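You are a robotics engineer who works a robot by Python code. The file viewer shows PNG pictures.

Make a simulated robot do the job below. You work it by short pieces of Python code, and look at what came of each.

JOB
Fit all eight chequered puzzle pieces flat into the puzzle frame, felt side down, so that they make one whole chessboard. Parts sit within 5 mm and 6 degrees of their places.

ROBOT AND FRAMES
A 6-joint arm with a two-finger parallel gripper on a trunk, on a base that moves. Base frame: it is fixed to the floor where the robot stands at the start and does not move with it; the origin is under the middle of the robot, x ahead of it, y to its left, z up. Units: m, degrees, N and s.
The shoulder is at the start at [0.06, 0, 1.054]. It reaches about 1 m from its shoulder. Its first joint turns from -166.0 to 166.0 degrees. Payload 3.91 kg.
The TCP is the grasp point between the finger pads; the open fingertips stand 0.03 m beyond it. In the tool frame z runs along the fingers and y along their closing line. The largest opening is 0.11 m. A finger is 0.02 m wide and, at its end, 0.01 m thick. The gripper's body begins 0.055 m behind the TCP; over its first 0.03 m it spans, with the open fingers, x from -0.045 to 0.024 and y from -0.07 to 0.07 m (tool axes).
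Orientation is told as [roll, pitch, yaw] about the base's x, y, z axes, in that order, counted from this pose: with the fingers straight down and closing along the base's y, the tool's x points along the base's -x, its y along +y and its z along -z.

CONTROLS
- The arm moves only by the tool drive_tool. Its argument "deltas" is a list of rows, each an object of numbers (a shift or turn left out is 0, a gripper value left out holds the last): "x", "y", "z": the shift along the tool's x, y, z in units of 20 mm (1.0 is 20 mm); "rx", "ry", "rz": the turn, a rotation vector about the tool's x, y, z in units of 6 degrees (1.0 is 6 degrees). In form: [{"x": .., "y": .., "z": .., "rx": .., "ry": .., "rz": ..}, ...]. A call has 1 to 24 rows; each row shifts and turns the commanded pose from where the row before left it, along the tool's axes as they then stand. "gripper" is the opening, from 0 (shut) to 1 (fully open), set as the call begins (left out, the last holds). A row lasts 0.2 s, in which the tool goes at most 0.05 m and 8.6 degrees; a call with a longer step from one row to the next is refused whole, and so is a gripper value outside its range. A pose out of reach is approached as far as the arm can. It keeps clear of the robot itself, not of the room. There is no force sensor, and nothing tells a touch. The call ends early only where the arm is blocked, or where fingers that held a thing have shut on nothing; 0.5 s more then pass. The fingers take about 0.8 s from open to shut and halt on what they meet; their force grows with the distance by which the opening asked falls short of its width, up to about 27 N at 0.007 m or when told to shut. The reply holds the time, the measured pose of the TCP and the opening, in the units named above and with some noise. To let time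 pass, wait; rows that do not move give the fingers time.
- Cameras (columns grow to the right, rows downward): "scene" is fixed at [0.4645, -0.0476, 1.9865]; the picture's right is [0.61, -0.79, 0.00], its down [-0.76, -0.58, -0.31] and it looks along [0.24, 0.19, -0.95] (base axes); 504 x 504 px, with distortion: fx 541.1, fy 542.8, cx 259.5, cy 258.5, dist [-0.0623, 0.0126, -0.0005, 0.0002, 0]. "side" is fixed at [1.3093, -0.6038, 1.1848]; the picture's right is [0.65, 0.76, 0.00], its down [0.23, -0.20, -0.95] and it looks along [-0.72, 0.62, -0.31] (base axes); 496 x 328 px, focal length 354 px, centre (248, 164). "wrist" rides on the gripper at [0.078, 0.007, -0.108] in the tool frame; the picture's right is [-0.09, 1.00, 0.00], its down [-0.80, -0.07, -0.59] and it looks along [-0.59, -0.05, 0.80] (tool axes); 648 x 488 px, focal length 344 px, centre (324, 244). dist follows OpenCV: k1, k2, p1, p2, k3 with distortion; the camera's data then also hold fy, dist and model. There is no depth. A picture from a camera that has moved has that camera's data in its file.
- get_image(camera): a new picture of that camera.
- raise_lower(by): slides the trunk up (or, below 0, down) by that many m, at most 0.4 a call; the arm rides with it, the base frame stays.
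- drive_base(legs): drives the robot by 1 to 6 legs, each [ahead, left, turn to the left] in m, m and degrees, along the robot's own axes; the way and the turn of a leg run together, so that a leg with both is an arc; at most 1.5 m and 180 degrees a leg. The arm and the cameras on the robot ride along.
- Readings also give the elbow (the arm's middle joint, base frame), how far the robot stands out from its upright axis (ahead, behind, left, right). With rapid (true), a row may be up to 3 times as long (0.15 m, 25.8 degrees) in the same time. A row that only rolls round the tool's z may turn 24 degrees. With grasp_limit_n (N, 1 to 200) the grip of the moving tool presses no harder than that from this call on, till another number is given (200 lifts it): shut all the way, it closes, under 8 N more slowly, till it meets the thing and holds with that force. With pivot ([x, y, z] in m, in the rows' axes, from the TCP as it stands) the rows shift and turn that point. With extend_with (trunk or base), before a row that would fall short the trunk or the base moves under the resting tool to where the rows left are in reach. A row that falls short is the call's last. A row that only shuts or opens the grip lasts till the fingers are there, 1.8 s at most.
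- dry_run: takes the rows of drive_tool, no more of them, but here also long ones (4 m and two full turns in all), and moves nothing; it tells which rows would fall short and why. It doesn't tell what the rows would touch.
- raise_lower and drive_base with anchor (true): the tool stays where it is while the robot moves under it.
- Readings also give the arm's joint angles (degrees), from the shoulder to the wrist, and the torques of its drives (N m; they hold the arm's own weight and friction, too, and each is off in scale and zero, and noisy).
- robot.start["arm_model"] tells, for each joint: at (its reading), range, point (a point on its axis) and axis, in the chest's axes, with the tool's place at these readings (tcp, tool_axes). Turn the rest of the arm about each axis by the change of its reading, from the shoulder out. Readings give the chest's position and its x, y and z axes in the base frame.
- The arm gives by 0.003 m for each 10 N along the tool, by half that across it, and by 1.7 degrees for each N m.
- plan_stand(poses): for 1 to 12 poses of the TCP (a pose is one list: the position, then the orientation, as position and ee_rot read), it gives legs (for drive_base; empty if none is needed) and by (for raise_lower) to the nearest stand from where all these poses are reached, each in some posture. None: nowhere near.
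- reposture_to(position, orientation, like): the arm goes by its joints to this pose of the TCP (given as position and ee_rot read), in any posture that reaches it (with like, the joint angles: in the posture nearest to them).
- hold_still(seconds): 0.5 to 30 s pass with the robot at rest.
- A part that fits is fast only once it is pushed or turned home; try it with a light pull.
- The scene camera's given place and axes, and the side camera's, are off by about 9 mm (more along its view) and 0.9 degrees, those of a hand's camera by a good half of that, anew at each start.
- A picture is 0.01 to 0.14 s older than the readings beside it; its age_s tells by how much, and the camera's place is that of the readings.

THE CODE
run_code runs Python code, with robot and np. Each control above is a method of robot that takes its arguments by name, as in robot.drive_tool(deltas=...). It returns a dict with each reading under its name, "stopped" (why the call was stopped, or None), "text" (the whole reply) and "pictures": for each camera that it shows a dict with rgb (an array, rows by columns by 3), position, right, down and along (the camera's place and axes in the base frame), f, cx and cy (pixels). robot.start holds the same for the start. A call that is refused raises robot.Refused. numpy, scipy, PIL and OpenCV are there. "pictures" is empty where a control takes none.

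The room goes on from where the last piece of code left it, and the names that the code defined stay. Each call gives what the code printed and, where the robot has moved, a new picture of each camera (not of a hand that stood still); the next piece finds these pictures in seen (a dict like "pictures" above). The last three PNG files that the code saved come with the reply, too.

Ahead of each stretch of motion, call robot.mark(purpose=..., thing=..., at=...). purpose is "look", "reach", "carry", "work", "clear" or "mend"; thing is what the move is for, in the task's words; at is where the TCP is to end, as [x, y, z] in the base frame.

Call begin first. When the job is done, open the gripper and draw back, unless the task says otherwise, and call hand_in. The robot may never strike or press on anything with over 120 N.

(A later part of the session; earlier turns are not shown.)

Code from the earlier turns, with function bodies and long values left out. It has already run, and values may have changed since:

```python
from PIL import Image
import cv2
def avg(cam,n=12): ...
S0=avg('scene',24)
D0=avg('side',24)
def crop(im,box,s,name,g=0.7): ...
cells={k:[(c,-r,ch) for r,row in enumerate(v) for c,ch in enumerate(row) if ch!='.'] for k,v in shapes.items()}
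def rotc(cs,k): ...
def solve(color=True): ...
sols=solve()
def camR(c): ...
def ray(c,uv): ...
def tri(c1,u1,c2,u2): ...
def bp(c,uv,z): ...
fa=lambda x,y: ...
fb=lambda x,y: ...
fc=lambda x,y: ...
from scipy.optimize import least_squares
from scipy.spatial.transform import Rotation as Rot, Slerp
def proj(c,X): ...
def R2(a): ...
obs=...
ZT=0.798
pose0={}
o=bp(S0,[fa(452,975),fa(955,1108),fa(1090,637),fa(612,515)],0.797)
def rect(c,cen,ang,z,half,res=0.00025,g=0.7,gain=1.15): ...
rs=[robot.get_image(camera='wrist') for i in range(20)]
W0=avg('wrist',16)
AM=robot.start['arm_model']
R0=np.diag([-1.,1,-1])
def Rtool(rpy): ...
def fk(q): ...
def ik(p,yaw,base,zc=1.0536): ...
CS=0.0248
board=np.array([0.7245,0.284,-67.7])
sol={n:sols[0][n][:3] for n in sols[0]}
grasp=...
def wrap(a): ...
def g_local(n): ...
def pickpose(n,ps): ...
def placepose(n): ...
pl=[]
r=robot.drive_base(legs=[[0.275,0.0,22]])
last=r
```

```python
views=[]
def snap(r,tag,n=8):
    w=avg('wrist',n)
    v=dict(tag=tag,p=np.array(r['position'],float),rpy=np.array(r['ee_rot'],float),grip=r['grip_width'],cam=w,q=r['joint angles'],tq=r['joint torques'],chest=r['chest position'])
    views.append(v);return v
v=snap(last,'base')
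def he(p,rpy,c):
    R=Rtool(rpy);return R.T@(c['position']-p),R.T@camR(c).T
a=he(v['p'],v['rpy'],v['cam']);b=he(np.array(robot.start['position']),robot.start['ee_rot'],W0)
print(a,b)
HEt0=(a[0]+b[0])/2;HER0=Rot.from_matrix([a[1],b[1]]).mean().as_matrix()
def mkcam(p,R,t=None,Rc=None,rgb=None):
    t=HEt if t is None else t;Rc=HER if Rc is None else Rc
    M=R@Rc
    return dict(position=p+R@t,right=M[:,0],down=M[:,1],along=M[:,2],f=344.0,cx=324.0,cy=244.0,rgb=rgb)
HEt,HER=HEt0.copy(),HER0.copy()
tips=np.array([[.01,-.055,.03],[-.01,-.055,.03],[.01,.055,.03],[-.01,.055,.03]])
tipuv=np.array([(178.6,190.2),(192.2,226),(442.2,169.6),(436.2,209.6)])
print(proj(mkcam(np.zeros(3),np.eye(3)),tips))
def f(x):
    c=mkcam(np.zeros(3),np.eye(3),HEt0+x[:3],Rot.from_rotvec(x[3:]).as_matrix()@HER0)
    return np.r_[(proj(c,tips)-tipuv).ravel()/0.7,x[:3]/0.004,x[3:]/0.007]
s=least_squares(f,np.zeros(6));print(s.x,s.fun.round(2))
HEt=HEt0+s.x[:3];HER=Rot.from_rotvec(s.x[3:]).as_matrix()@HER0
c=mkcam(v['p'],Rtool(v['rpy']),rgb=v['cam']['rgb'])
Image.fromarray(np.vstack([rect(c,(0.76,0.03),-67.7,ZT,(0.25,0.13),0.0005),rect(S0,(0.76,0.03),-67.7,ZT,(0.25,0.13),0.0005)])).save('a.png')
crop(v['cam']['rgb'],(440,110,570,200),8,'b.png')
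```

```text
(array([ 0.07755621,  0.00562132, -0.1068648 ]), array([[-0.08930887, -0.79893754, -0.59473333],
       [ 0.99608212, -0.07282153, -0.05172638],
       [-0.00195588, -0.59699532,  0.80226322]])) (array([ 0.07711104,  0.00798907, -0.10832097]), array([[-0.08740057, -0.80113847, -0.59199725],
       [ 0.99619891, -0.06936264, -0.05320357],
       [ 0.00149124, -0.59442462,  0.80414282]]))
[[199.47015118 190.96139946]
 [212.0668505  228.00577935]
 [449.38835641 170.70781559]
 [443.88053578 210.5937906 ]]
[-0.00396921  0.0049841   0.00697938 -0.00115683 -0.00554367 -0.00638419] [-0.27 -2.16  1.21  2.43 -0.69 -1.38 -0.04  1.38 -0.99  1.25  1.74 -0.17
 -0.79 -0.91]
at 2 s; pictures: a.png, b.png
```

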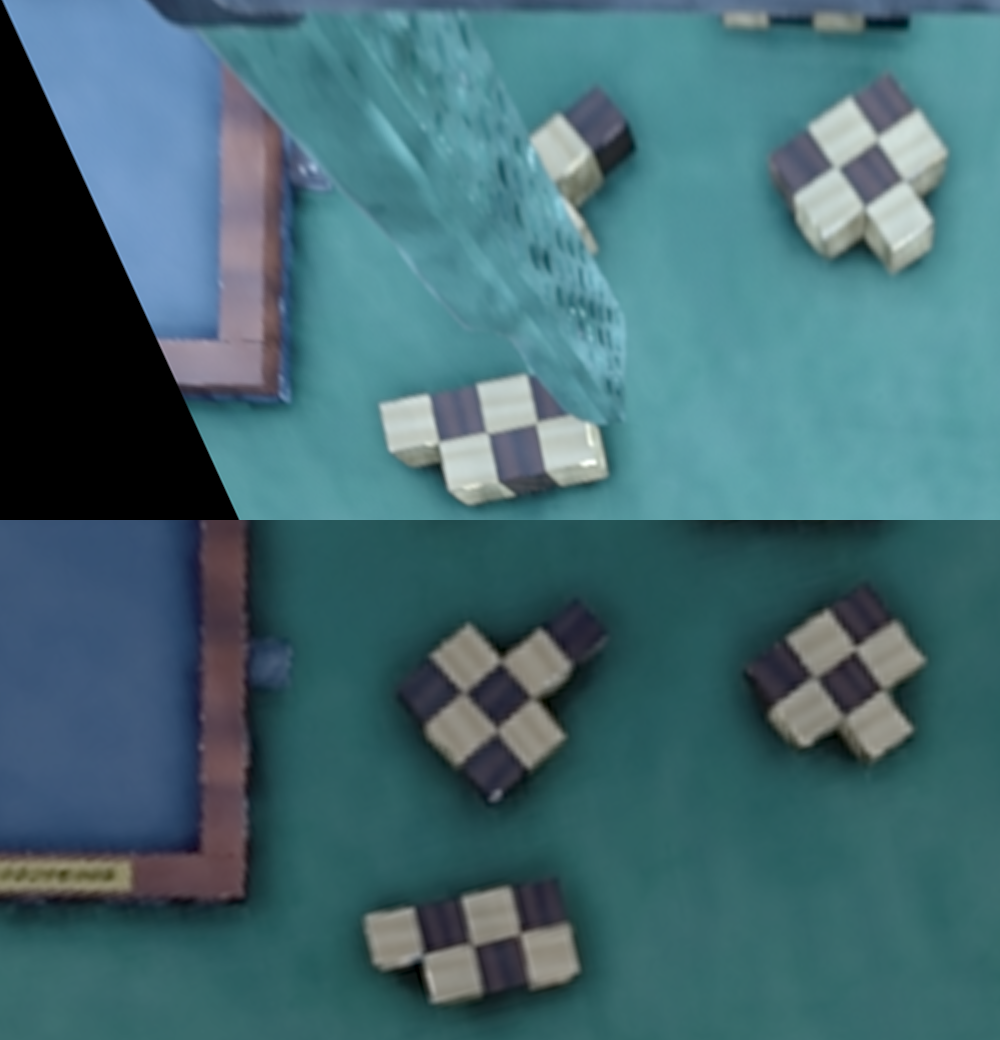

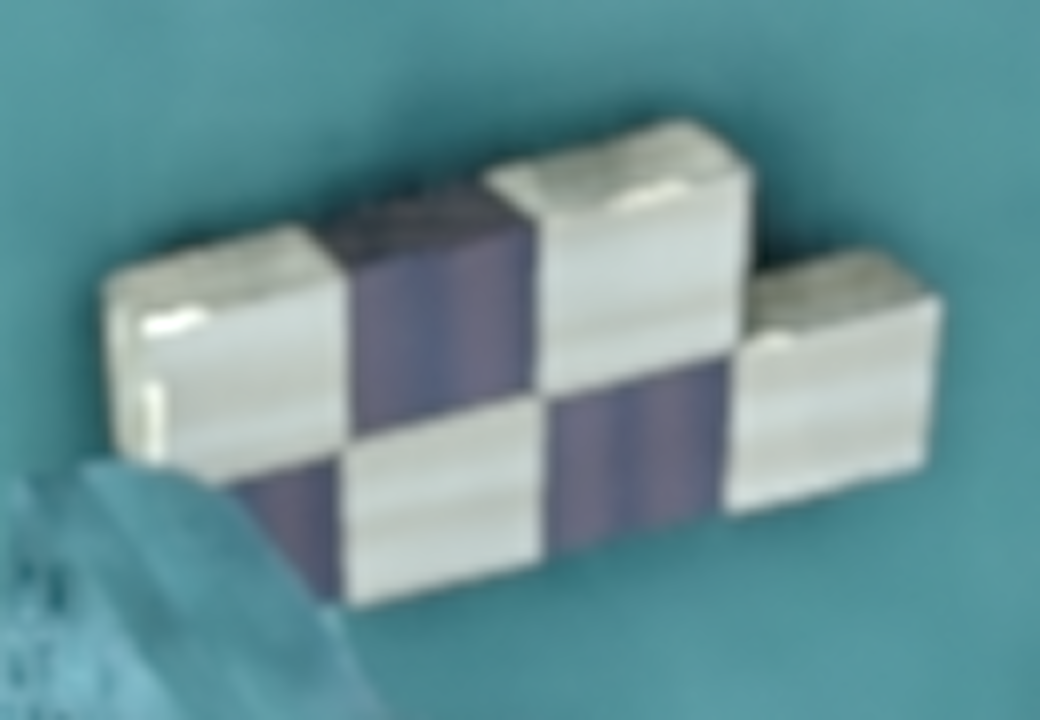

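```python
def yawof(R): return Rot.from_matrix(R@R0).as_euler('xyz',degrees=True)
def rows_from(poses,p,R):
    rows=[]
    for q,Q in poses:
        d=R.T@(q-p)/0.02;w=np.degrees(Rot.from_matrix(R.T@Q).as_rotvec())/6
        rows.append(dict(x=float(d[0]),y=float(d[1]),z=float(d[2]),rx=float(w[0]),ry=float(w[1]),rz=float(w[2])));p,R=q,Q
    return rows
def path(wps,vmax=0.04,wmax=8.4,blend=0.03,nmin=1,ease=True):
    # wps: rows of x,y,z,roll,pitch,yaw (yaw unwrapped); corners are rounded
    W=np.array(wps,float);pts=[W[0]]
    for i in range(1,len(W)-1):
        la=np.linalg.norm(W[i,:3]-W[i-1,:3]);lb=np.linalg.norm(W[i+1,:3]-W[i,:3])
        a=W[i]+(W[i-1]-W[i])*min(0.45,blend/max(la,1e-6));b=W[i]+(W[i+1]-W[i])*min(0.45,blend/max(lb,1e-6))
        for t in np.linspace(0,1,12): pts.append((1-t)**2*a+2*t*(1-t)*W[i]+t*t*b)
    pts.append(W[-1]);pts=np.array(pts);d=np.diff(pts,axis=0)
    c=np.maximum(np.linalg.norm(d[:,:3],axis=1)/vmax,np.linalg.norm(d[:,3:],axis=1)/wmax);s=np.r_[0,np.cumsum(c)]
    n=max(nmin,1)
    while True:
        w=np.ones(n)
        if ease and n>=3: w[0]=0.55;w[-1]=0.45
        if w.sum()>=s[-1]: break
        n+=1
    t=np.cumsum(w)/w.sum()*s[-1]
    out=np.array([np.interp(t,s,pts[:,k]) for k in range(6)]).T
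    return [(o[:3],Rtool(o[3:])) for o in out]
log=[]
def go(wps,grip=None,pre=0,tag='',n=8,dry=False,**kw):
    global last
    wps=np.array(wps,float)
    rows=[dict(x=0.0)]*pre+rows_from(path(wps,**kw),wps[0,:3],Rtool(wps[0,3:]))
    if dry: print(len(rows),robot.dry_run(deltas=rows)['text']);return
    assert len(rows)<=24,len(rows)
    a={} if grip is None else dict(gripper=float(np.clip(grip/0.11,0,1)))
    last=robot.drive_tool(deltas=rows,**a)
    v=snap(last,tag,n);v['from']=wps[0];v['to']=wps[-1]
    print(len(views)-1,tag,len(rows),'rows; stopped',last['stopped'],'aim',wps[-1].round(4),'read',last['position'],last['ee_rot'],last['grip_width'],'cam',campose(v).round(4),'tq',last['joint torques'])
    return v
def campose(v):
    c=v['cam'];R=Rot.from_matrix(camR(c).T@HER0.T).as_matrix()
    return np.r_[c['position']-R@HEt0,yawof(R)]
np.set_printoptions(suppress=True,linewidth=200)
HEt0=np.array([0.0777,0.0069,-0.1078])
cur=campose(views[-1]);print(cur)
off=R2(-67.7)@[0.011,-0.005]
pose={n:pose0[n]+[*off,0] for n in pose0}
a,ya=pickpose('E',pose['E'])
wps=[cur,[*a,0.925,0,0,ya]]
go(wps,dry=True)
robot.mark(purpose='reach',thing='puzzle piece for the near right corner',at=[*map(float,a),0.822])
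v=go(wps,grip=0.095,tag='E hover')
```

```text
[ 0.66844432 -0.21297189  1.04508912  0.09161174 -0.00000877 22.04527678]
12 every row is in reach
1 E hover 12 rows; stopped None aim [  0.973   -0.0391   0.925    0.       0.     -69.2465] read [0.9714, -0.0363, 0.9267] [-0.3, 0.1, -69.0] 0.0949 cam [  0.9718  -0.0363   0.9275  -0.2381   0.1065 -69.0529] tq [-0.21, -26.67, 0.85, -6.88, -0.82, 0.25, -0.32]
at 6 s; pictures: scene, wrist, side
```

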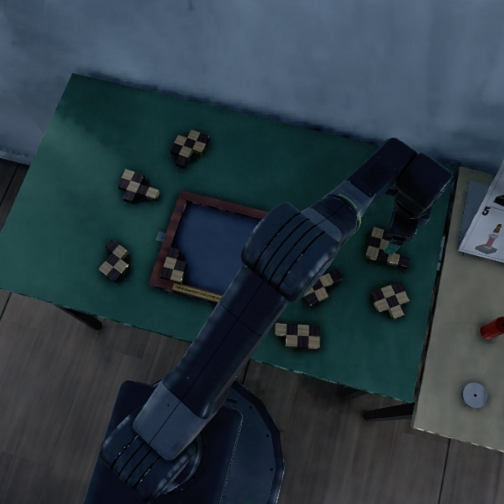

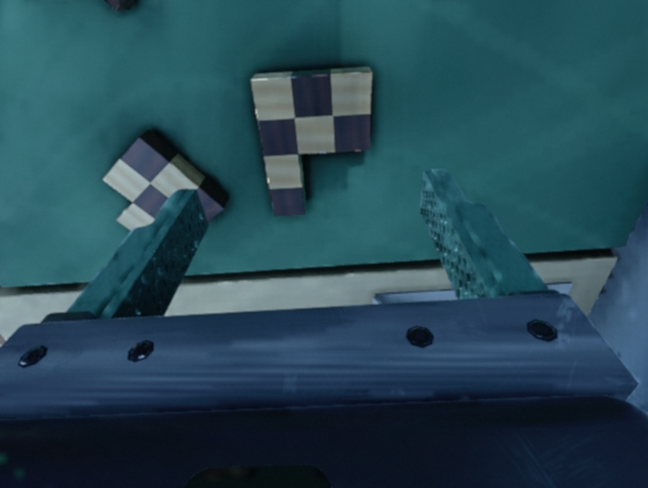

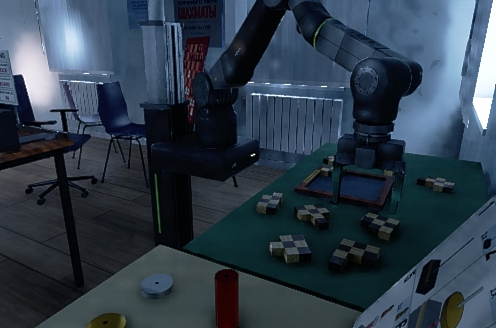

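```python
cells['X']=[(0,0,'D'),(0,1,'L'),(0,2,'D'),(1,0,'L'),(1,1,'D')]
def edges(n):
    cs={(x,y):c for x,y,c in cells[n]};inn=[];out=[]
    for (x,y),c in cs.items():
        for d in((1,0),(0,1),(-1,0),(0,-1)):
            m=(x+d[0]/2,y+d[1]/2)
            if (x+d[0],y+d[1]) in cs:
                if c=='L': inn.append((m,d))
            else: out.append((m,d,c))
    return inn,out
def handmask(grip):
    m=np.zeros((488,648),np.uint8)
    cv2.fillPoly(m,[np.array([(0,312),(70,310),(470,296),(590,283),(648,330),(648,488),(0,488)],np.int32)],1)
    c=mkcam(np.zeros(3),np.eye(3))
    for s in(-1,1):
        for zs in(((0.03,0.008),(0.005,0.011)),((0.008,0.011),(0.003,0.016),(-0.04,0.018))):
            P_=[(x,s*(grip/2+t*k),z) for x in(-.0105,.0105) for z,t in zs for k in(0,1)]
            cv2.fillConvexPoly(m,cv2.convexHull(proj(c,P_).round().astype(np.int32)),1)
    return cv2.dilate(m,np.ones((9,9),np.uint8))
def T_of(x,y,z,a,rx=0,ry=0): return np.array([x,y,z]),Rot.from_euler('zxy',[a,rx,ry],degrees=True).as_matrix()
def loc2w(T,L,cs,dz=0): return T[0]+np.c_[L*cs,np.full(len(L),dz)]@T[1].T
def find_edges(rgb,cam,n,T,mask,rng=4,cs=None,ns=7,thr=12):
    cs=cs or CS
    g=rgb[...,:2].mean(-1)
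    inn,_=edges(n);L=[];N=[]
    for m,d in inn:
        for t in np.linspace(-.32,.32,ns): L.append((m[0]-d[1]*t,m[1]+d[0]*t));N.append(d)
    L=np.array(L);N=np.array(N,float);Tn=np.c_[-N[:,1],N[:,0]]
    Xw=loc2w(T,L,cs);front=(Xw-cam['position'])@cam['along']>0.02
    u=proj(cam,Xw);ut=proj(cam,loc2w(T,L+.01*Tn,cs))-u;un=proj(cam,loc2w(T,L+.01*N,cs))-u
    nn=np.c_[-ut[:,1],ut[:,0]];nn/=np.linalg.norm(nn,axis=1)[:,None];nn*=np.sign((nn*un).sum(1))[:,None]
    tt=np.c_[-nn[:,1],nn[:,0]]
    s=np.arange(-rng-1,rng+1.01,0.125);res=[];H,W=g.shape
    for i in range(len(L)):
        if not(front[i] and 4<u[i,0]<W-5 and 4<u[i,1]<H-5): continue
        if mask is not None and mask[int(round(u[i,1])),int(round(u[i,0]))]: continue
        q=(u[i]+s[None,:,None]*nn[i]+np.array([-1,-.5,0,.5,1])[:,None,None]*tt[i]).astype(np.float32)
        pr=cv2.remap(g.astype(np.float32),q[...,0],q[...,1],cv2.INTER_LINEAR,borderMode=cv2.BORDER_REPLICATE).mean(0)
        d=pr[:-16]-pr[16:];k=int(np.argmax(d))
        if d[k]<thr or k<2 or k>len(d)-3: continue
        w=np.clip(d-0.55*d[k],0,None);w[np.abs(np.arange(len(d))-k)>16]=0
        o=(w*s[8:-8]).sum()/w.sum()
        res.append(np.r_[u[i]+o*nn[i],L[i],N[i],nn[i]])
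    return np.array(res).reshape(-1,8)
def eres(cam,T,M,cs,bias=0):
    L=M[:,2:4];Tn=np.c_[-M[:,5],M[:,4]]
    u=proj(cam,loc2w(T,L,cs));ut=proj(cam,loc2w(T,L+.01*Tn,cs))-u
    nn=np.c_[-ut[:,1],ut[:,0]];nn/=np.linalg.norm(nn,axis=1)[:,None];nn*=np.sign((nn*M[:,6:8]).sum(1))[:,None]
    return ((M[:,:2]-u)*nn).sum(1)-bias
def coarse(rgb,cam,n,ps,z,mask,R=0.012,A=4):
    g=cv2.GaussianBlur(rgb[...,0].astype(np.float32),(0,0),0.8)
    L=np.array([(x+i,y+j) for x,y,c in cells[n] for i in(-.42,-.2,0,.2,.42) for j in(-.42,-.2,0,.2,.42)]);sg=np.repeat([1 if c=='L' else -1 for x,y,c in cells[n]],25)
    best=(-1e9,None);D=np.array([(i,j) for i in np.arange(-R,R+1e-6,0.001) for j in np.arange(-R,R+1e-6,0.001)])
    for da in np.arange(-A,A+.1,2):
        X=(L*CS)@R2(ps[2]+da).T+ps[:2];X=X[None]+D[:,None]
        u=proj(cam,np.dstack([X,np.full(X.shape[:2],z)])).round().astype(int)
        ok=(u[...,0]>=0)&(u[...,0]<g.shape[1])&(u[...,1]>=0)&(u[...,1]<g.shape[0]);u[~ok]=0
        if mask is not None: ok&=mask[u[...,1],u[...,0]]==0
        val=g[u[...,1],u[...,0]];k=ok.sum(1)+1e-6
        a=(val-((val*ok).sum(1)/k)[:,None])*ok;b=(sg-((sg*ok).sum(1)/k)[:,None])*ok
        sc=(a*b).sum(1)/np.sqrt((a*a).sum(1)*(b*b).sum(1)+1e-6)*(k>70);i=sc.argmax()
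        if sc[i]>best[0]: best=(sc[i],np.r_[ps[:2]+D[i],ps[2]+da])
    return best
def vcam(v):
    p=campose(v);return mkcam(p[:3],Rtool(p[3:]),rgb=v['cam']['rgb'])
def meas(v,n,ps,z,cam=None,mask=None,R=0.012,A=4,verbose=True):
    cam=cam or vcam(v);mask=handmask(v['grip']) if mask is None else mask
    sc,p=coarse(cam['rgb'],cam,n,ps,z,mask,R,A)
    if sc<0.7: 
        if verbose: print(n,'not found',round(sc,2))
        return None
    x=np.r_[p[:2],z,p[2],0]
    for rng in(4,3,3):
        M=find_edges(cam['rgb'],cam,n,T_of(*x[:4]),mask,rng)
        if len(M)<12: return None
        s=least_squares(lambda x:np.r_[eres(cam,T_of(*x[:4]),M,CS,x[4]),(x[2]-z)/0.05],x,loss='soft_l1',f_scale=0.2,x_scale=[.001,.001,.001,1,1]);x=s.x
    M=M[np.abs(s.fun[:-1])<0.7]
    v.setdefault('M',{})[n]=M
    if verbose: print(v['tag'],n,round(sc,2),len(M),x.round(4),'rms',np.sqrt(np.mean(s.fun**2)).round(3))
    return x
for n in'GH': meas(views[0],n,pose[n],ZT)
for n in'GE': meas(views[1],n,pose[n],ZT)
crop(views[1]['cam']['rgb'],(235,55,390,225),7,'a.png',g=1)
```

```text
base G 0.96 56 [  0.8608  -0.0931   0.8018 -33.2567   0.445 ] rms 0.056
base H 0.98 48 [  0.6671   0.0369   0.8025 -56.0855   0.4091] rms 0.058
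E hover G 0.98 27 [  0.863   -0.0921   0.8008 -33.1964   0.4251] rms 0.028
E hover E 0.99 63 [  0.9879  -0.0102   0.8004 -70.2066   0.4819] rms 0.079
at 6 s; pictures: a.png
```

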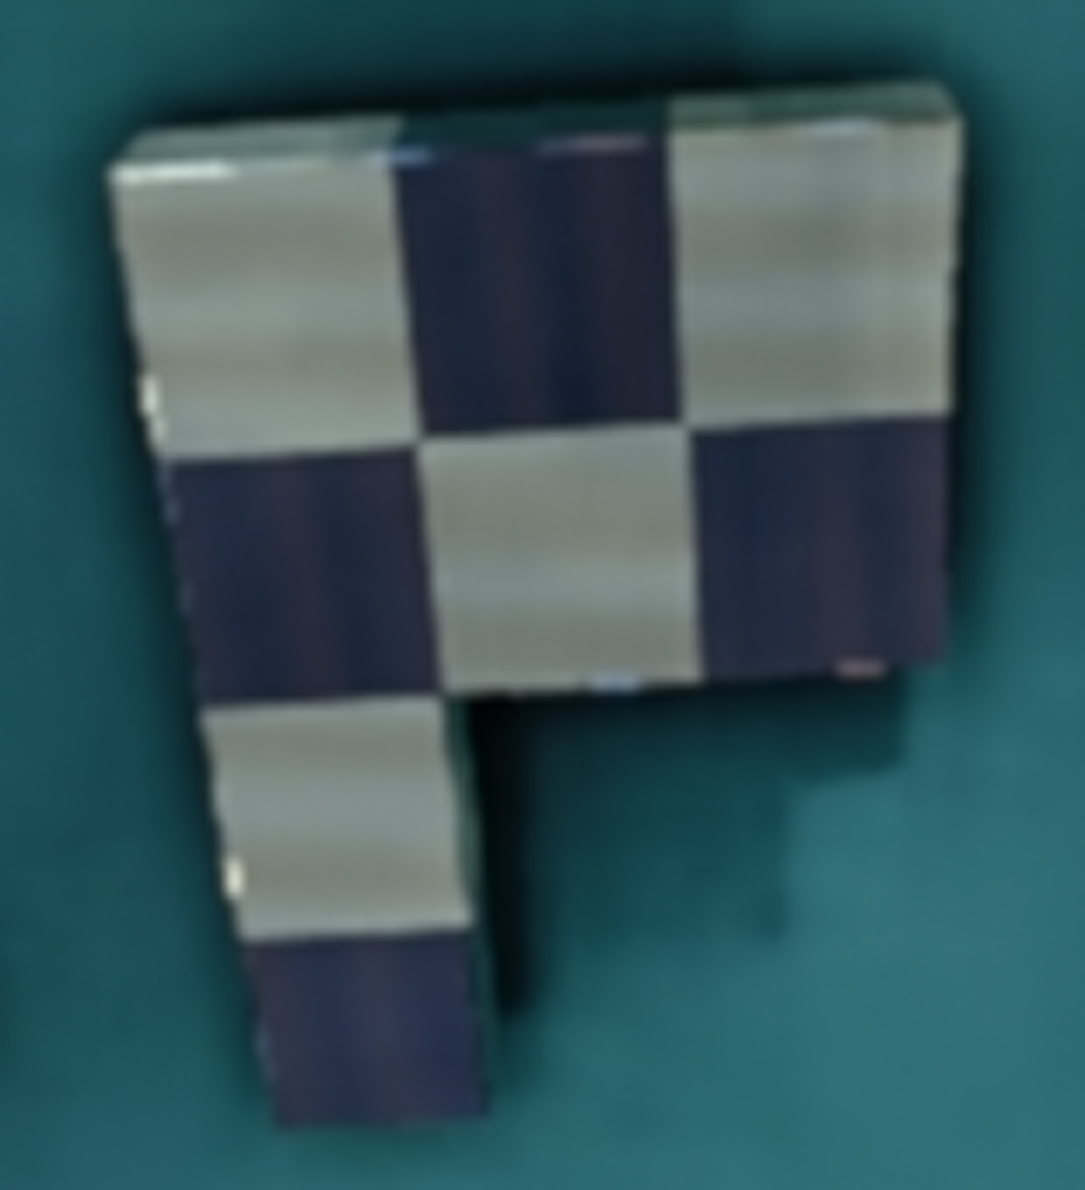

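```python
def rectT(cam,T,lo,hi,res=0.0001,dz=0,cs=None,g=0.8,grid=True):
    cs=cs or CS
    u=np.arange(lo[0]*cs,hi[0]*cs,res);w=np.arange(hi[1]*cs,lo[1]*cs,-res);U,V=np.meshgrid(u,w)
    uv=proj(cam,T[0]+np.dstack([U,V,np.full(U.shape,dz)])@T[1].T).astype(np.float32)
    a=cv2.remap(cam['rgb'].astype(np.float32),uv[...,0],uv[...,1],cv2.INTER_CUBIC)
    a=np.clip(255*(np.clip(a,0,255)/255)**g,0,255).astype(np.uint8)
    if grid:
        for k in np.arange(-10.5,11):
            i=int(round((k-lo[0])*cs/res));j=int(round((hi[1]-k)*cs/res))
            if 0<=i<a.shape[1]: a[::3,i]=(255,60,60)
            if 0<=j<a.shape[0]: a[j,::3]=(255,60,60)
    return a
xE=meas(views[1],'E',pose['E'],ZT)
Image.fromarray(rectT(vcam(views[1]),T_of(*xE[:4]),(-.8,-2.8),(3.8,.8))).save('a.png')
SV=dict(tag='scene',grip=0)
sp={}
for n in 'ABCDEFGH':
    sc,p=coarse(S0['rgb'],S0,n,pose0[n],ZT,None,0.003,2);x=np.r_[p,0]
    for it in range(3):
        M=find_edges(S0['rgb'],S0,n,T_of(x[0],x[1],ZT,x[2]),None,2,ns=3)
        s=least_squares(lambda x:eres(S0,T_of(x[0],x[1],ZT,x[2]),M,CS,x[3]),x,x_scale=[.001,.001,1,1]);x=s.x
    SV.setdefault('M',{})[n]=M;sp[n]=x[:3];print(n,x.round(4),s.fun.std().round(3))
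crop(views[1]['cam']['rgb'],(160,175,230,245),12,'b.png');crop(views[1]['cam']['rgb'],(400,155,470,225),12,'c.png')
```

```text
E hover E 0.99 63 [  0.9879  -0.0102   0.8004 -70.2066   0.4819] rms 0.079
A [  0.9185   0.5381 -73.885    0.1866] 0.087
B [  0.7437   0.572  -71.8351   0.1168] 0.09
C [  0.5843   0.4799 -89.4923   0.1922] 0.061
D [  0.9502   0.1499 -76.8601   0.1054] 0.079
E [  0.9884   0.0047 -69.6518   0.1615] 0.09
F [  0.788    0.0797 -26.9035   0.1877] 0.068
G [  0.8633  -0.0794 -32.5912   0.1405] 0.059
H [  0.6677   0.0493 -55.6486   0.1098] 0.074
at 6 s; pictures: a.png, b.png, c.png
```

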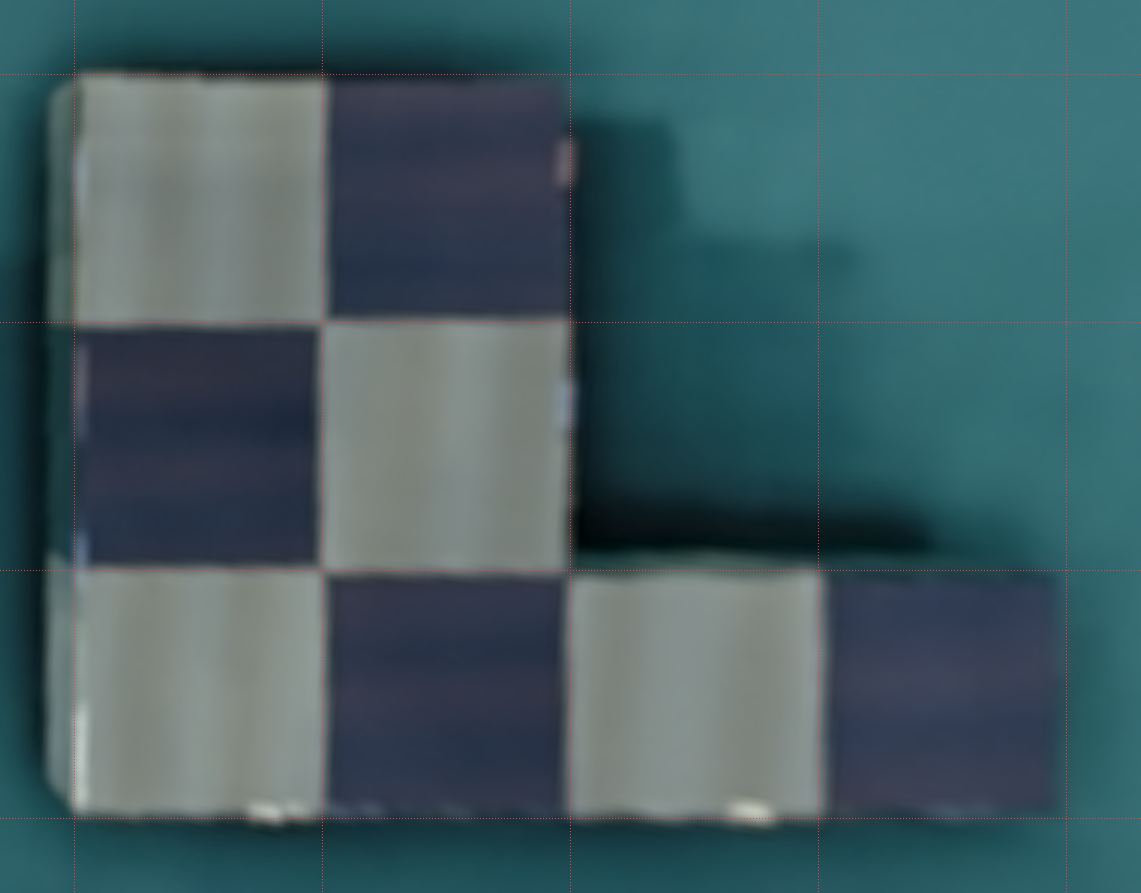

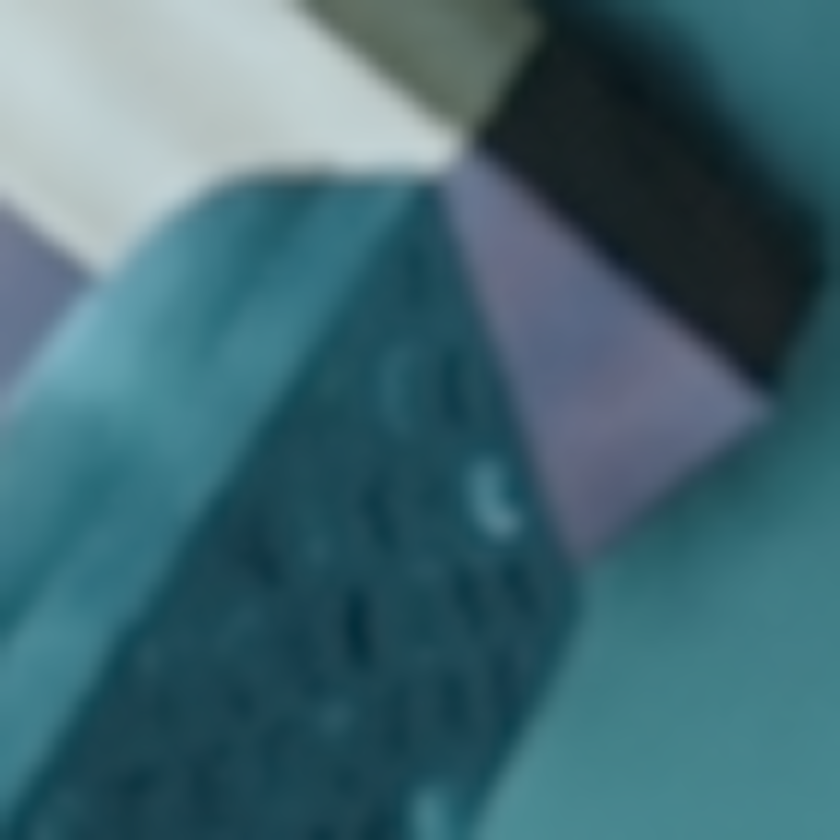

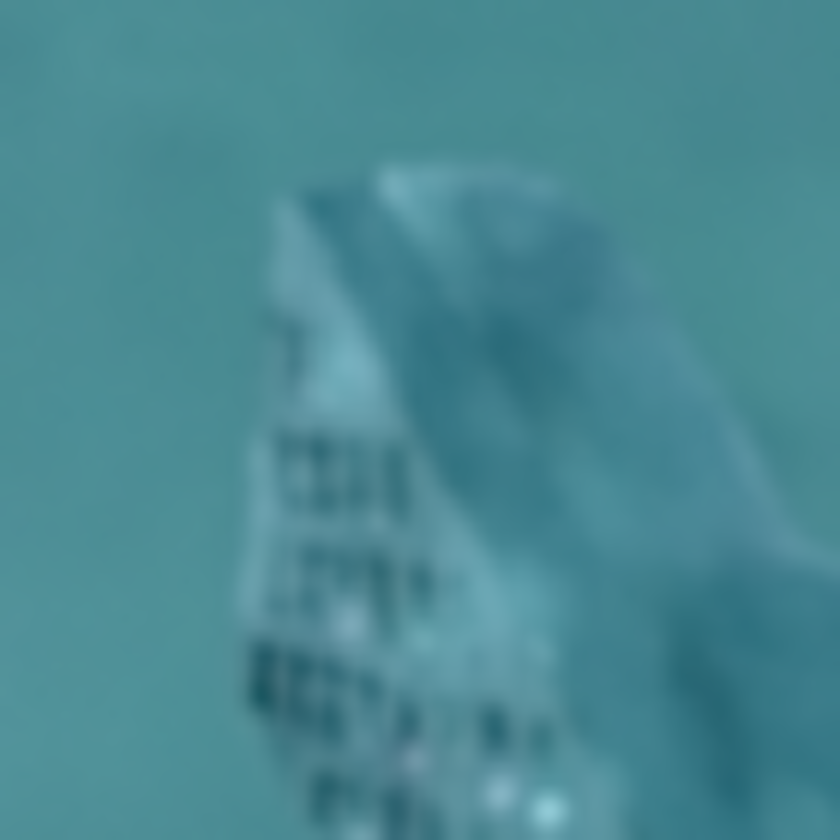

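```python
tipobs=[(0.1099,tipuv),(0.0949,np.array([(196.0,189.3),(208.1,224.5),(422.8,170.8),(419.1,211.2)]))]
def pert(c,d):
    M=Rot.from_rotvec(d[3:]).as_matrix()@Rot.from_matrix(camR(c).T).as_matrix();o=dict(c)
    o.update(position=c['position']+d[:3],right=M[:,0],down=M[:,1],along=M[:,2]);return o
ZF=0.807
def BA(verbose=True):
    global HEt,HER,CS,ZT,ZF,SC
    vs=[v for v in views if v.get('M')];names=sorted(pose)
    cps=[campose(v) for v in vs];Rs=[Rtool(c[3:]) for c in cps]
    x0=np.r_[HEt-HEt0,Rot.from_matrix(HER@HER0.T).as_rotvec(),CS,ZT,ZF,np.zeros(6),0.15,0.01,np.concatenate([pose[n] for n in names]),np.tile([0,0,0,0,0,0,.45],len(vs))]
    sc=np.r_[[1e-3]*3,[3e-3]*3,1e-4,1e-3,1e-3,[1e-3]*6,.3,1e-3,np.tile([1e-3,1e-3,1],len(names)),np.tile([1e-3]*3+[3e-3]*3+[.3],len(vs))]
    o=17+3*len(names)
    def f(x):
        t=HEt0+x[:3];Rc=Rot.from_rotvec(x[3:6]).as_matrix()@HER0
        T={n:T_of(x[17+3*i],x[18+3*i],x[7] if (len(n)==1) else x[8],x[19+3*i]) for i,n in enumerate(names)}
        r=[x[:3]/0.005,x[3:6]/0.007,x[9:12]/0.01,x[12:15]/0.012,[(x[16]-0.01)/0.0005,(x[8]-0.807)/0.02]]
        c=mkcam(np.zeros(3),np.eye(3),t,Rc)
        for g,uv in tipobs: r.append((proj(c,[[x[16],-g/2,.03],[-x[16],-g/2,.03],[x[16],g/2,.03],[-x[16],g/2,.03]])-uv).ravel()/1.5)
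        c=pert(S0,x[9:15])
        for n,M in SV['M'].items(): r.append(eres(c,T[n],M,x[6],x[15])/0.15)
        for i,v in enumerate(vs):
            d=x[o+7*i:o+7*i+7];c=mkcam(cps[i][:3]+d[:3],Rot.from_rotvec(d[3:6]).as_matrix()@Rs[i],t,Rc)
            r+= [d[:3]/0.0007,d[3:6]/0.0018]
            for n,M in v['M'].items(): r.append(eres(c,T[n],M,x[6],d[6])/0.15)
        return np.concatenate(r)
    s=least_squares(f,x0,x_scale=sc,max_nfev=15);x=s.x;sd=np.sqrt(np.diag(np.linalg.pinv((s.jac*sc).T@(s.jac*sc))))*sc
    HEt=HEt0+x[:3];HER=Rot.from_rotvec(x[3:6]).as_matrix()@HER0;CS,ZT,ZF=x[6:9];SC=pert(S0,x[9:15])
    for i,n in enumerate(names): pose[n]=x[17+3*i:20+3*i].copy()
    for i,v in enumerate(vs):
        d=x[o+7*i:o+7*i+7];v['est']=np.r_[cps[i][:3]+d[:3],yawof(Rot.from_rotvec(d[3:6]).as_matrix()@Rs[i])]
        if verbose: print(v['tag'],(d[:3]*1e3).round(2),np.degrees(d[3:6]).round(2),'est',v['est'].round(4))
    print('HE',(x[:3]*1e3).round(2),np.degrees(x[3:6]).round(2),'sd',(sd[:3]*1e3).round(2),np.degrees(sd[3:6]).round(2))
    print('CS,ZT,ZF',(x[6:9]*1e3).round(3),(sd[6:9]*1e3).round(3),'scene',(x[9:12]*1e3).round(1),np.degrees(x[12:15]).round(2),'rms',s.fun.std().round(2),'tips',s.fun[14:30].round(1))
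BA()
for n in pose: print(n,pose[n].round(4))
```

```text
base [-0.06  0.02 -0.25] [-0.01 -0.03  0.01] est [ 0.6684 -0.213   1.0448  0.0745 -0.0254 22.0506]
E hover [ 0.05 -0.01  0.23] [ 0.02 -0.    0.01] est [  0.9719  -0.0363   0.9277  -0.2312   0.1238 -69.0394]
HE [-4.83  5.36  7.23] [ 0.08 -0.17 -0.33] sd [0.48 0.43 0.6 ] [0.11 0.13 0.15]
CS,ZT,ZF [ 24.931 799.172 807.   ] [ 0.07   1.055 20.   ] scene [ 2.5 -2.4  3.3] [-0.33  0.18 -0.66] rms 0.47 tips [ 0.  -0.4  0.2  0.4 -0.5  0.1  0.1  0.  -0.1 -0.7  0.3  0.7  0.1  0.2 -0.  -0.3]
A [  0.9231   0.5226 -74.5248]
B [  0.7492   0.5586 -72.5868]
C [  0.5891   0.4689 -90.2025]
D [  0.9511   0.1352 -77.4745]
E [  0.9879  -0.0104 -70.2128]
F [  0.7882   0.067  -27.5082]
G [  0.862   -0.0931 -33.2401]
H [  0.6676   0.038  -56.1427]
at 6 s; pictures: none, as the robot has not moved
```

```python
def ecam(v): return mkcam(v['est'][:3],Rtool(v['est'][3:]),rgb=v['cam']['rgb'])
def TP(n): p=pose[n];return T_of(p[0],p[1],ZT if len(n)==1 else ZF,p[2])
def sideface(cam,T,a,b,zr=(0.004,-0.026),res=0.0001,g=0.6):
    a=np.array(a,float);b=np.array(b,float);n=int(np.linalg.norm(b-a)*CS/res)
    L=a+np.linspace(0,1,n)[:,None]*(b-a);zs=np.arange(zr[0],zr[1],-res)
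    uv=proj(cam,np.array([loc2w(T,L,CS,z) for z in zs])).astype(np.float32)
    im=cv2.remap(cam['rgb'].astype(np.float32),uv[...,0],uv[...,1],cv2.INTER_CUBIC)
    im=np.clip(255*(np.clip(im,0,255)/255)**g,0,255).astype(np.uint8)
    for z in np.arange(0,zr[1],-0.005): im[int(round((zr[0]-z)/res)),::4]=(255,50,50)
    return im
Image.fromarray(np.vstack([sideface(ecam(views[1]),TP('G'),(-.8,.48),(2.8,.48)),sideface(ecam(views[0]),TP('H'),(.2,-1.48),(3.8,-1.48))])).save('a.png')
# side camera from the pieces
DM={}
for n in 'DEFGHA':
    sc,p=coarse(D0['rgb'],D0,n,pose[n],ZT,None,0.025,2);print(n,round(sc,2),(p-pose[n]).round(4))
    if n!='A': DM[n]=find_edges(D0['rgb'],D0,n,T_of(p[0],p[1],ZT,p[2]),None,1.5,ns=3)
for it in range(3):
    s=least_squares(lambda x:np.concatenate([eres(pert(D0,x[:6]),TP(n),M,CS,x[6])/0.2 for n,M in DM.items()]+[x[:3]/0.01,x[3:6]/0.012]),np.zeros(7),x_scale=[.001]*6+[1],loss='soft_l1')
    DC=pert(D0,s.x[:6]);print(s.x.round(4),s.fun.std())
    DM={n:find_edges(D0['rgb'],DC,n,TP(n),None,1.5,ns=3) for n in 'DEFGHABC'}
def frameT(b,z): return T_of(b[0],b[1],z,b[2])
o=[fa(383,1015),fa(997,1180),fa(1160,598),fa(578,455)]
fd=lambda x,y:(285+(x+.5)/12-.5,150+(y+.5)/12-.5)
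for n,u,w in [('TR',o[2],fd(1175,665)),('BR',o[1],fd(120,460)),('TL',o[3],fd(1315,332)),('iTL',fa(612,515),fd(1215,342)),('iBR',fa(955,1108),fd(235,440)),('X',fa(585,1000),fd(423,242)),('X mid',fa(533,925),fd(535,225))]: print(n,tri(SC,u,DC,w))
sc,p=coarse(S0['rgb'],SC,'X',np.r_[board[:2]+[0,-0.013]+R2(-68.3)@[-3.5*CS,-3.5*CS],-68.3],0.805,None,0.008,2);print(sc,p)
x=np.r_[p[:2],0.805,p[2]]
for it in range(3):
    M1=find_edges(S0['rgb'],SC,'X',T_of(*x),None,2,ns=3);M2=find_edges(D0['rgb'],DC,'X',T_of(*x),None,1.5,ns=3)
    s=least_squares(lambda x:np.r_[eres(SC,T_of(*x),M1,CS,.15),eres(DC,T_of(*x),M2,CS,0.2)],x,x_scale=[.001]*3+[1]);x=s.x;print(x,s.fun.std(),len(M2))
xX=x
Image.fromarray(np.vstack([sideface(DC,T_of(*x),(1.48,-1),(1.48,8),res=0.0002),sideface(DC,T_of(*x),(-.52,-1),(-.52,8),res=0.0002),sideface(DC,T_of(*x),(8.35,-1),(8.35,8),res=0.0002)])).save('b.png')
Image.fromarray(rectT(SC,T_of(*x),(-2,-2),(9,9),res=0.00025,dz=-0.008,g=0.6)).save('c.png')
```

```text
D 0.88 [ 0.006  0.014 -2.   ]
E 0.93 [ 0.004  0.012 -2.   ]
F 0.87 [ 0.     0.018 -2.   ]
G 0.92 [-0.001  0.014  0.   ]
H 0.84 [-0.005  0.02   0.   ]
A 0.72 [0.01  0.021 0.   ]
[-0.0052  0.0024 -0.0068  0.0026 -0.0074  0.0135  0.1692] 0.9134097340284898
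[-0.0049  0.0029 -0.0074  0.0028 -0.0067  0.014   0.1732] 1.0916135140271384
[-0.0048  0.0029 -0.0074  0.0028 -0.0067  0.014   0.1727] 1.0932953275231994
TR (array([0.88520025, 0.20403219, 0.79630062]), np.float64(0.0005007154760254587))
BR (array([0.65997731, 0.11480596, 0.79598241]), np.float64(0.00035324239400484083))
TL (array([0.79482712, 0.42804276, 0.79543524]), np.float64(4.329497968706013e-05))
iTL (array([0.78251069, 0.40028522, 0.79558443]), np.float64(0.0004165729225481281))
iBR (array([0.67180588, 0.14341426, 0.79779391]), np.float64(0.0006458930141048176))
X (array([0.6192376 , 0.27879386, 0.8057629 ]), np.float64(0.001849322306682954))
X mid (array([0.63008492, 0.31315896, 0.80623636]), np.float64(0.0018687146505870918))
0.9523951917543139 [  0.61416146   0.32181129 -70.3       ]
[  0.61387593   0.32183752   0.80489567 -68.30553791] 0.18367832004540585 15
[  0.61387956   0.32184159   0.80487908 -68.26633634] 0.17679690395041084 15
[  0.61387854   0.3218405    0.80488096 -68.25954579] 0.17626913731290153 15
at 6 s; pictures: a.png, b.png, c.png
```

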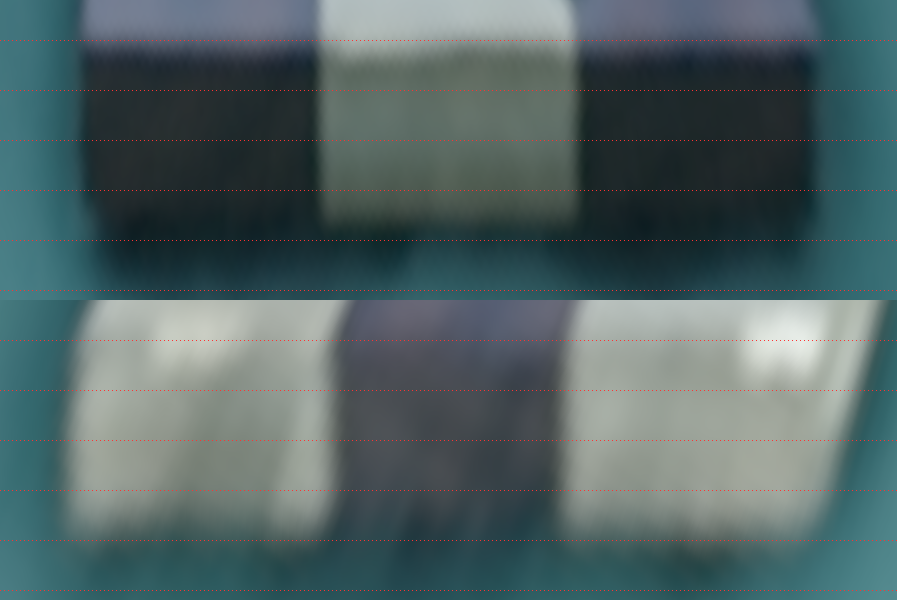

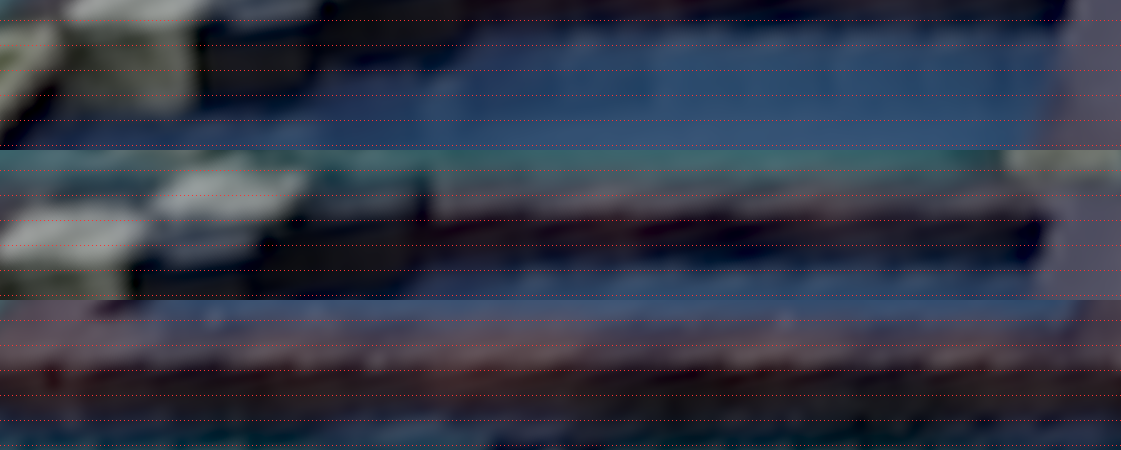

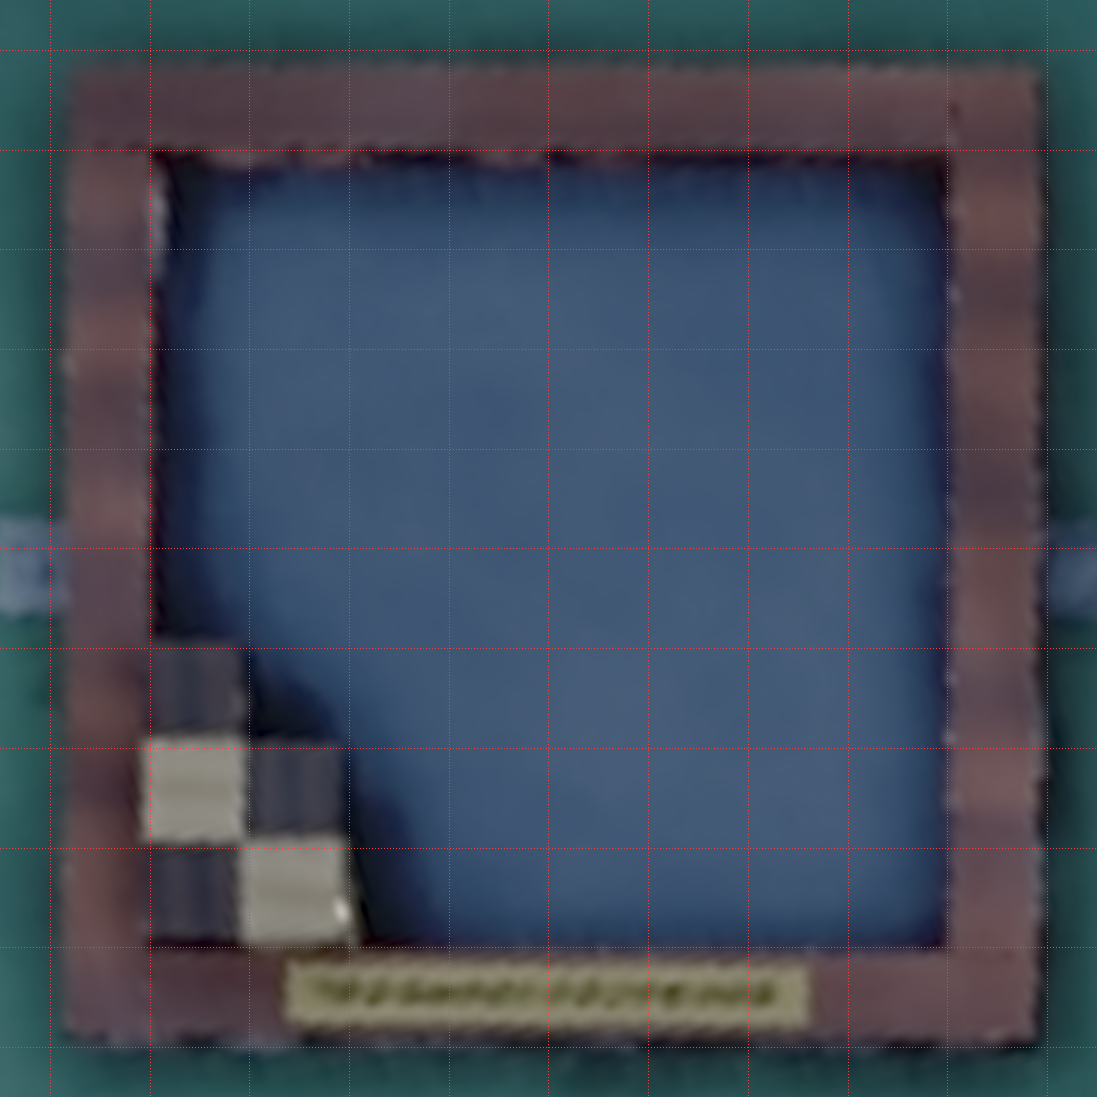

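```python
ZF=xX[2];pose['Xf']=np.array([xX[0],xX[1],xX[3]]);cells['Xf']=cells['X']
SV['M']['Xf']=M1
board=np.r_[xX[:2]+R2(xX[3])@[3.5*CS,3.5*CS],xX[3]];print(board)
a,ya=pickpose('E',pose['E'])
cur=views[-1]['est']
robot.mark(purpose='reach',thing='puzzle piece for the near right corner',at=[*map(float,a),0.822])
v=go([cur,[*a,ZT+0.023,0,0,ya]],tag='E at',vmax=0.025)
meas(v,'E',pose['E'],ZT,R=0.004);meas(v,'G',pose['G'],ZT,R=0.004)
BA()
print(pickpose('E',pose['E']))
```

```text
[  0.72725152   0.27310925 -68.25954579]
2 E at 6 rows; stopped None aim [  0.9729  -0.0423   0.8222   0.       0.     -70.2128] read [0.9738, -0.0437, 0.8208] [0.1, -0.1, -70.1] 0.0949 cam [  0.9723  -0.0423   0.823    0.1985  -0.0382 -70.1577] tq [-0.71, -28.02, 0.96, -6.17, -0.78, 0.29, -0.25]
E at E 0.95 63 [  0.9866  -0.0097   0.7994 -70.3183   0.4474] rms 0.115
G not found 0.0
base [-0.11  0.26 -0.01] [ 0.06 -0.03  0.01] est [ 0.6683 -0.2127  1.0451  0.1321 -0.0532 22.0574]
E hover [-0.52  0.19  0.16] [ 0.02 -0.02 -0.  ] est [  0.9713  -0.0361   0.9276  -0.2106   0.1187 -69.0537]
E at [ 0.62 -0.43 -0.15] [0.   0.1  0.03] est [  0.9729  -0.0427   0.8229   0.1052  -0.0015 -70.1237]
HE [-5.13  5.57  7.21] [ 0.21 -0.07 -0.41] sd [0.43 0.4  0.59] [0.09 0.09 0.14]
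CS,ZT,ZF [ 24.895 799.353 795.669] [ 0.058  0.806 10.944] scene [ 1.7 -3.2  2.2] [-0.32  0.15 -0.56] rms 0.51 tips [-0.1 -0.7  0.1  0.2 -0.4  0.3  0.1  0.2 -0.1 -0.9  0.2  0.5  0.1  0.4 -0.  -0.1]
(array([ 0.97215207, -0.04197858]), np.float64(-70.1321730149659))
at 8 s; pictures: scene, wrist, side
```

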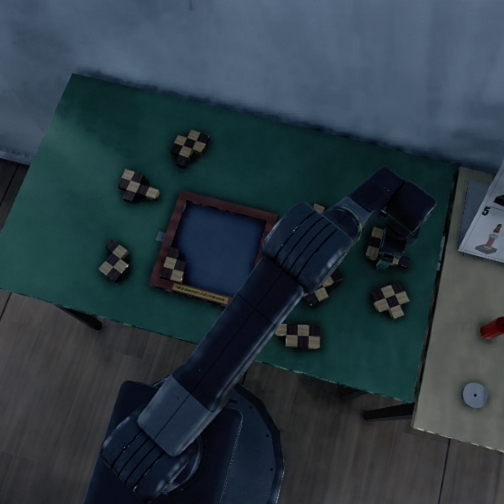

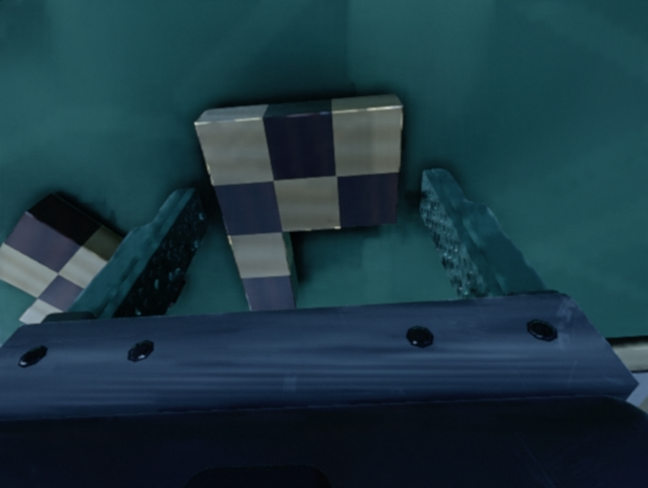

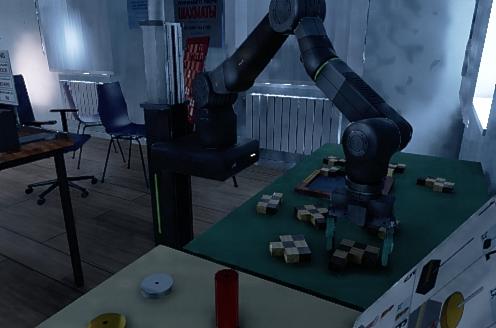

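```python
ZF=ZT+0.0057;pose['Xf']=np.array([xX[0],xX[1],xX[3]])
last=robot.drive_tool(deltas=[dict(x=0.0)],gripper=0.0,grasp_limit_n=16)
v=snap(last,'E shut');print(last['text'])
def inhand(v,n,x0=None,verbose=True,tilt=3.0):
    # pose of the held piece in a frame that rides with the tool (z up, x along yaw 0)
    cam=mkcam(np.zeros(3),R0,rgb=v['cam']['rgb']);mask=handmask(v['grip'])
    if x0 is None:
        th=90*sol[n][0]-90-grasp[n][1];x0=np.r_[-R2(th)@g_local(n)*CS,-0.023,th,0,0]
        sc,p=coarse(cam['rgb'],cam,n,x0[[0,1,3]],x0[2],mask,0.004,2);x0[[0,1,3]]=p
    x=np.r_[x0[:6],0.45]
    for rng in(4,3,3):
        M=find_edges(cam['rgb'],cam,n,T_of(*x[:6]),mask,rng,ns=11,thr=8)
        s=least_squares(lambda x:np.r_[eres(cam,T_of(*x[:6]),M,CS,x[6]),x[4:6]/tilt*0.15],x,loss='soft_l1',f_scale=0.2,x_scale=[.001]*3+[1]*4);x=s.x
    T=T_of(*x[:6]);v['held']=(n,x,M)
    if verbose: print('in hand',n,len(M),'grasp pt',(loc2w(T,g_local(n)[None],CS)[0]*1e3).round(2),'ang',x[3:6].round(2),'bias',x[6].round(2),'rms',s.fun.std().round(3))
    return x
inhand(views[2],'E');del views[2]['held']
hx=inhand(v,'E')
crop(v['cam']['rgb'],(160,80,460,310),4,'a.png',g=0.6)
```

```text
time: 9.1
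position: [0.9738, -0.0439, 0.8206]
ee_rot: [-0.1, 0.1, -70.4]
grip_width: 0.0741
joint angles: [26.8, 67.8, 0.0, 54.7, 0.0, 57.6, 65.7]
joint torques: [-0.36, -28.29, 0.92, -6.26, -0.85, 0.25, -0.25]
elbow: [0.7, 0.0436, 1.2618]
joints allow a turn about the tool's z of: [100.0, -230.0]
trunk travel left (down, up): [-0.469, 0.071]
robot x, y, heading: [0.2657, 0.0532, 21.9]
stands out: [0.704, 0.28, 0.28, 0.403]
chest position: [0.2701, 0.0527, 1.0543]
chest axes: [[0.9267, 0.3757, -0.0018], [-0.3757, 0.9267, 0.0012], [0.0021, -0.0005, 1.0]]
in hand E 99 grasp pt [ -0.95  -0.47 -23.48] ang [ 0.04  0.07 -0.05] bias 0.43 rms 0.094
in hand E 98 grasp pt [ -0.56  -0.04 -23.32] ang [ 0.34  0.35 -0.23] bias 0.42 rms 0.102
at 9 s; pictures: scene, wrist, side, a.png
```

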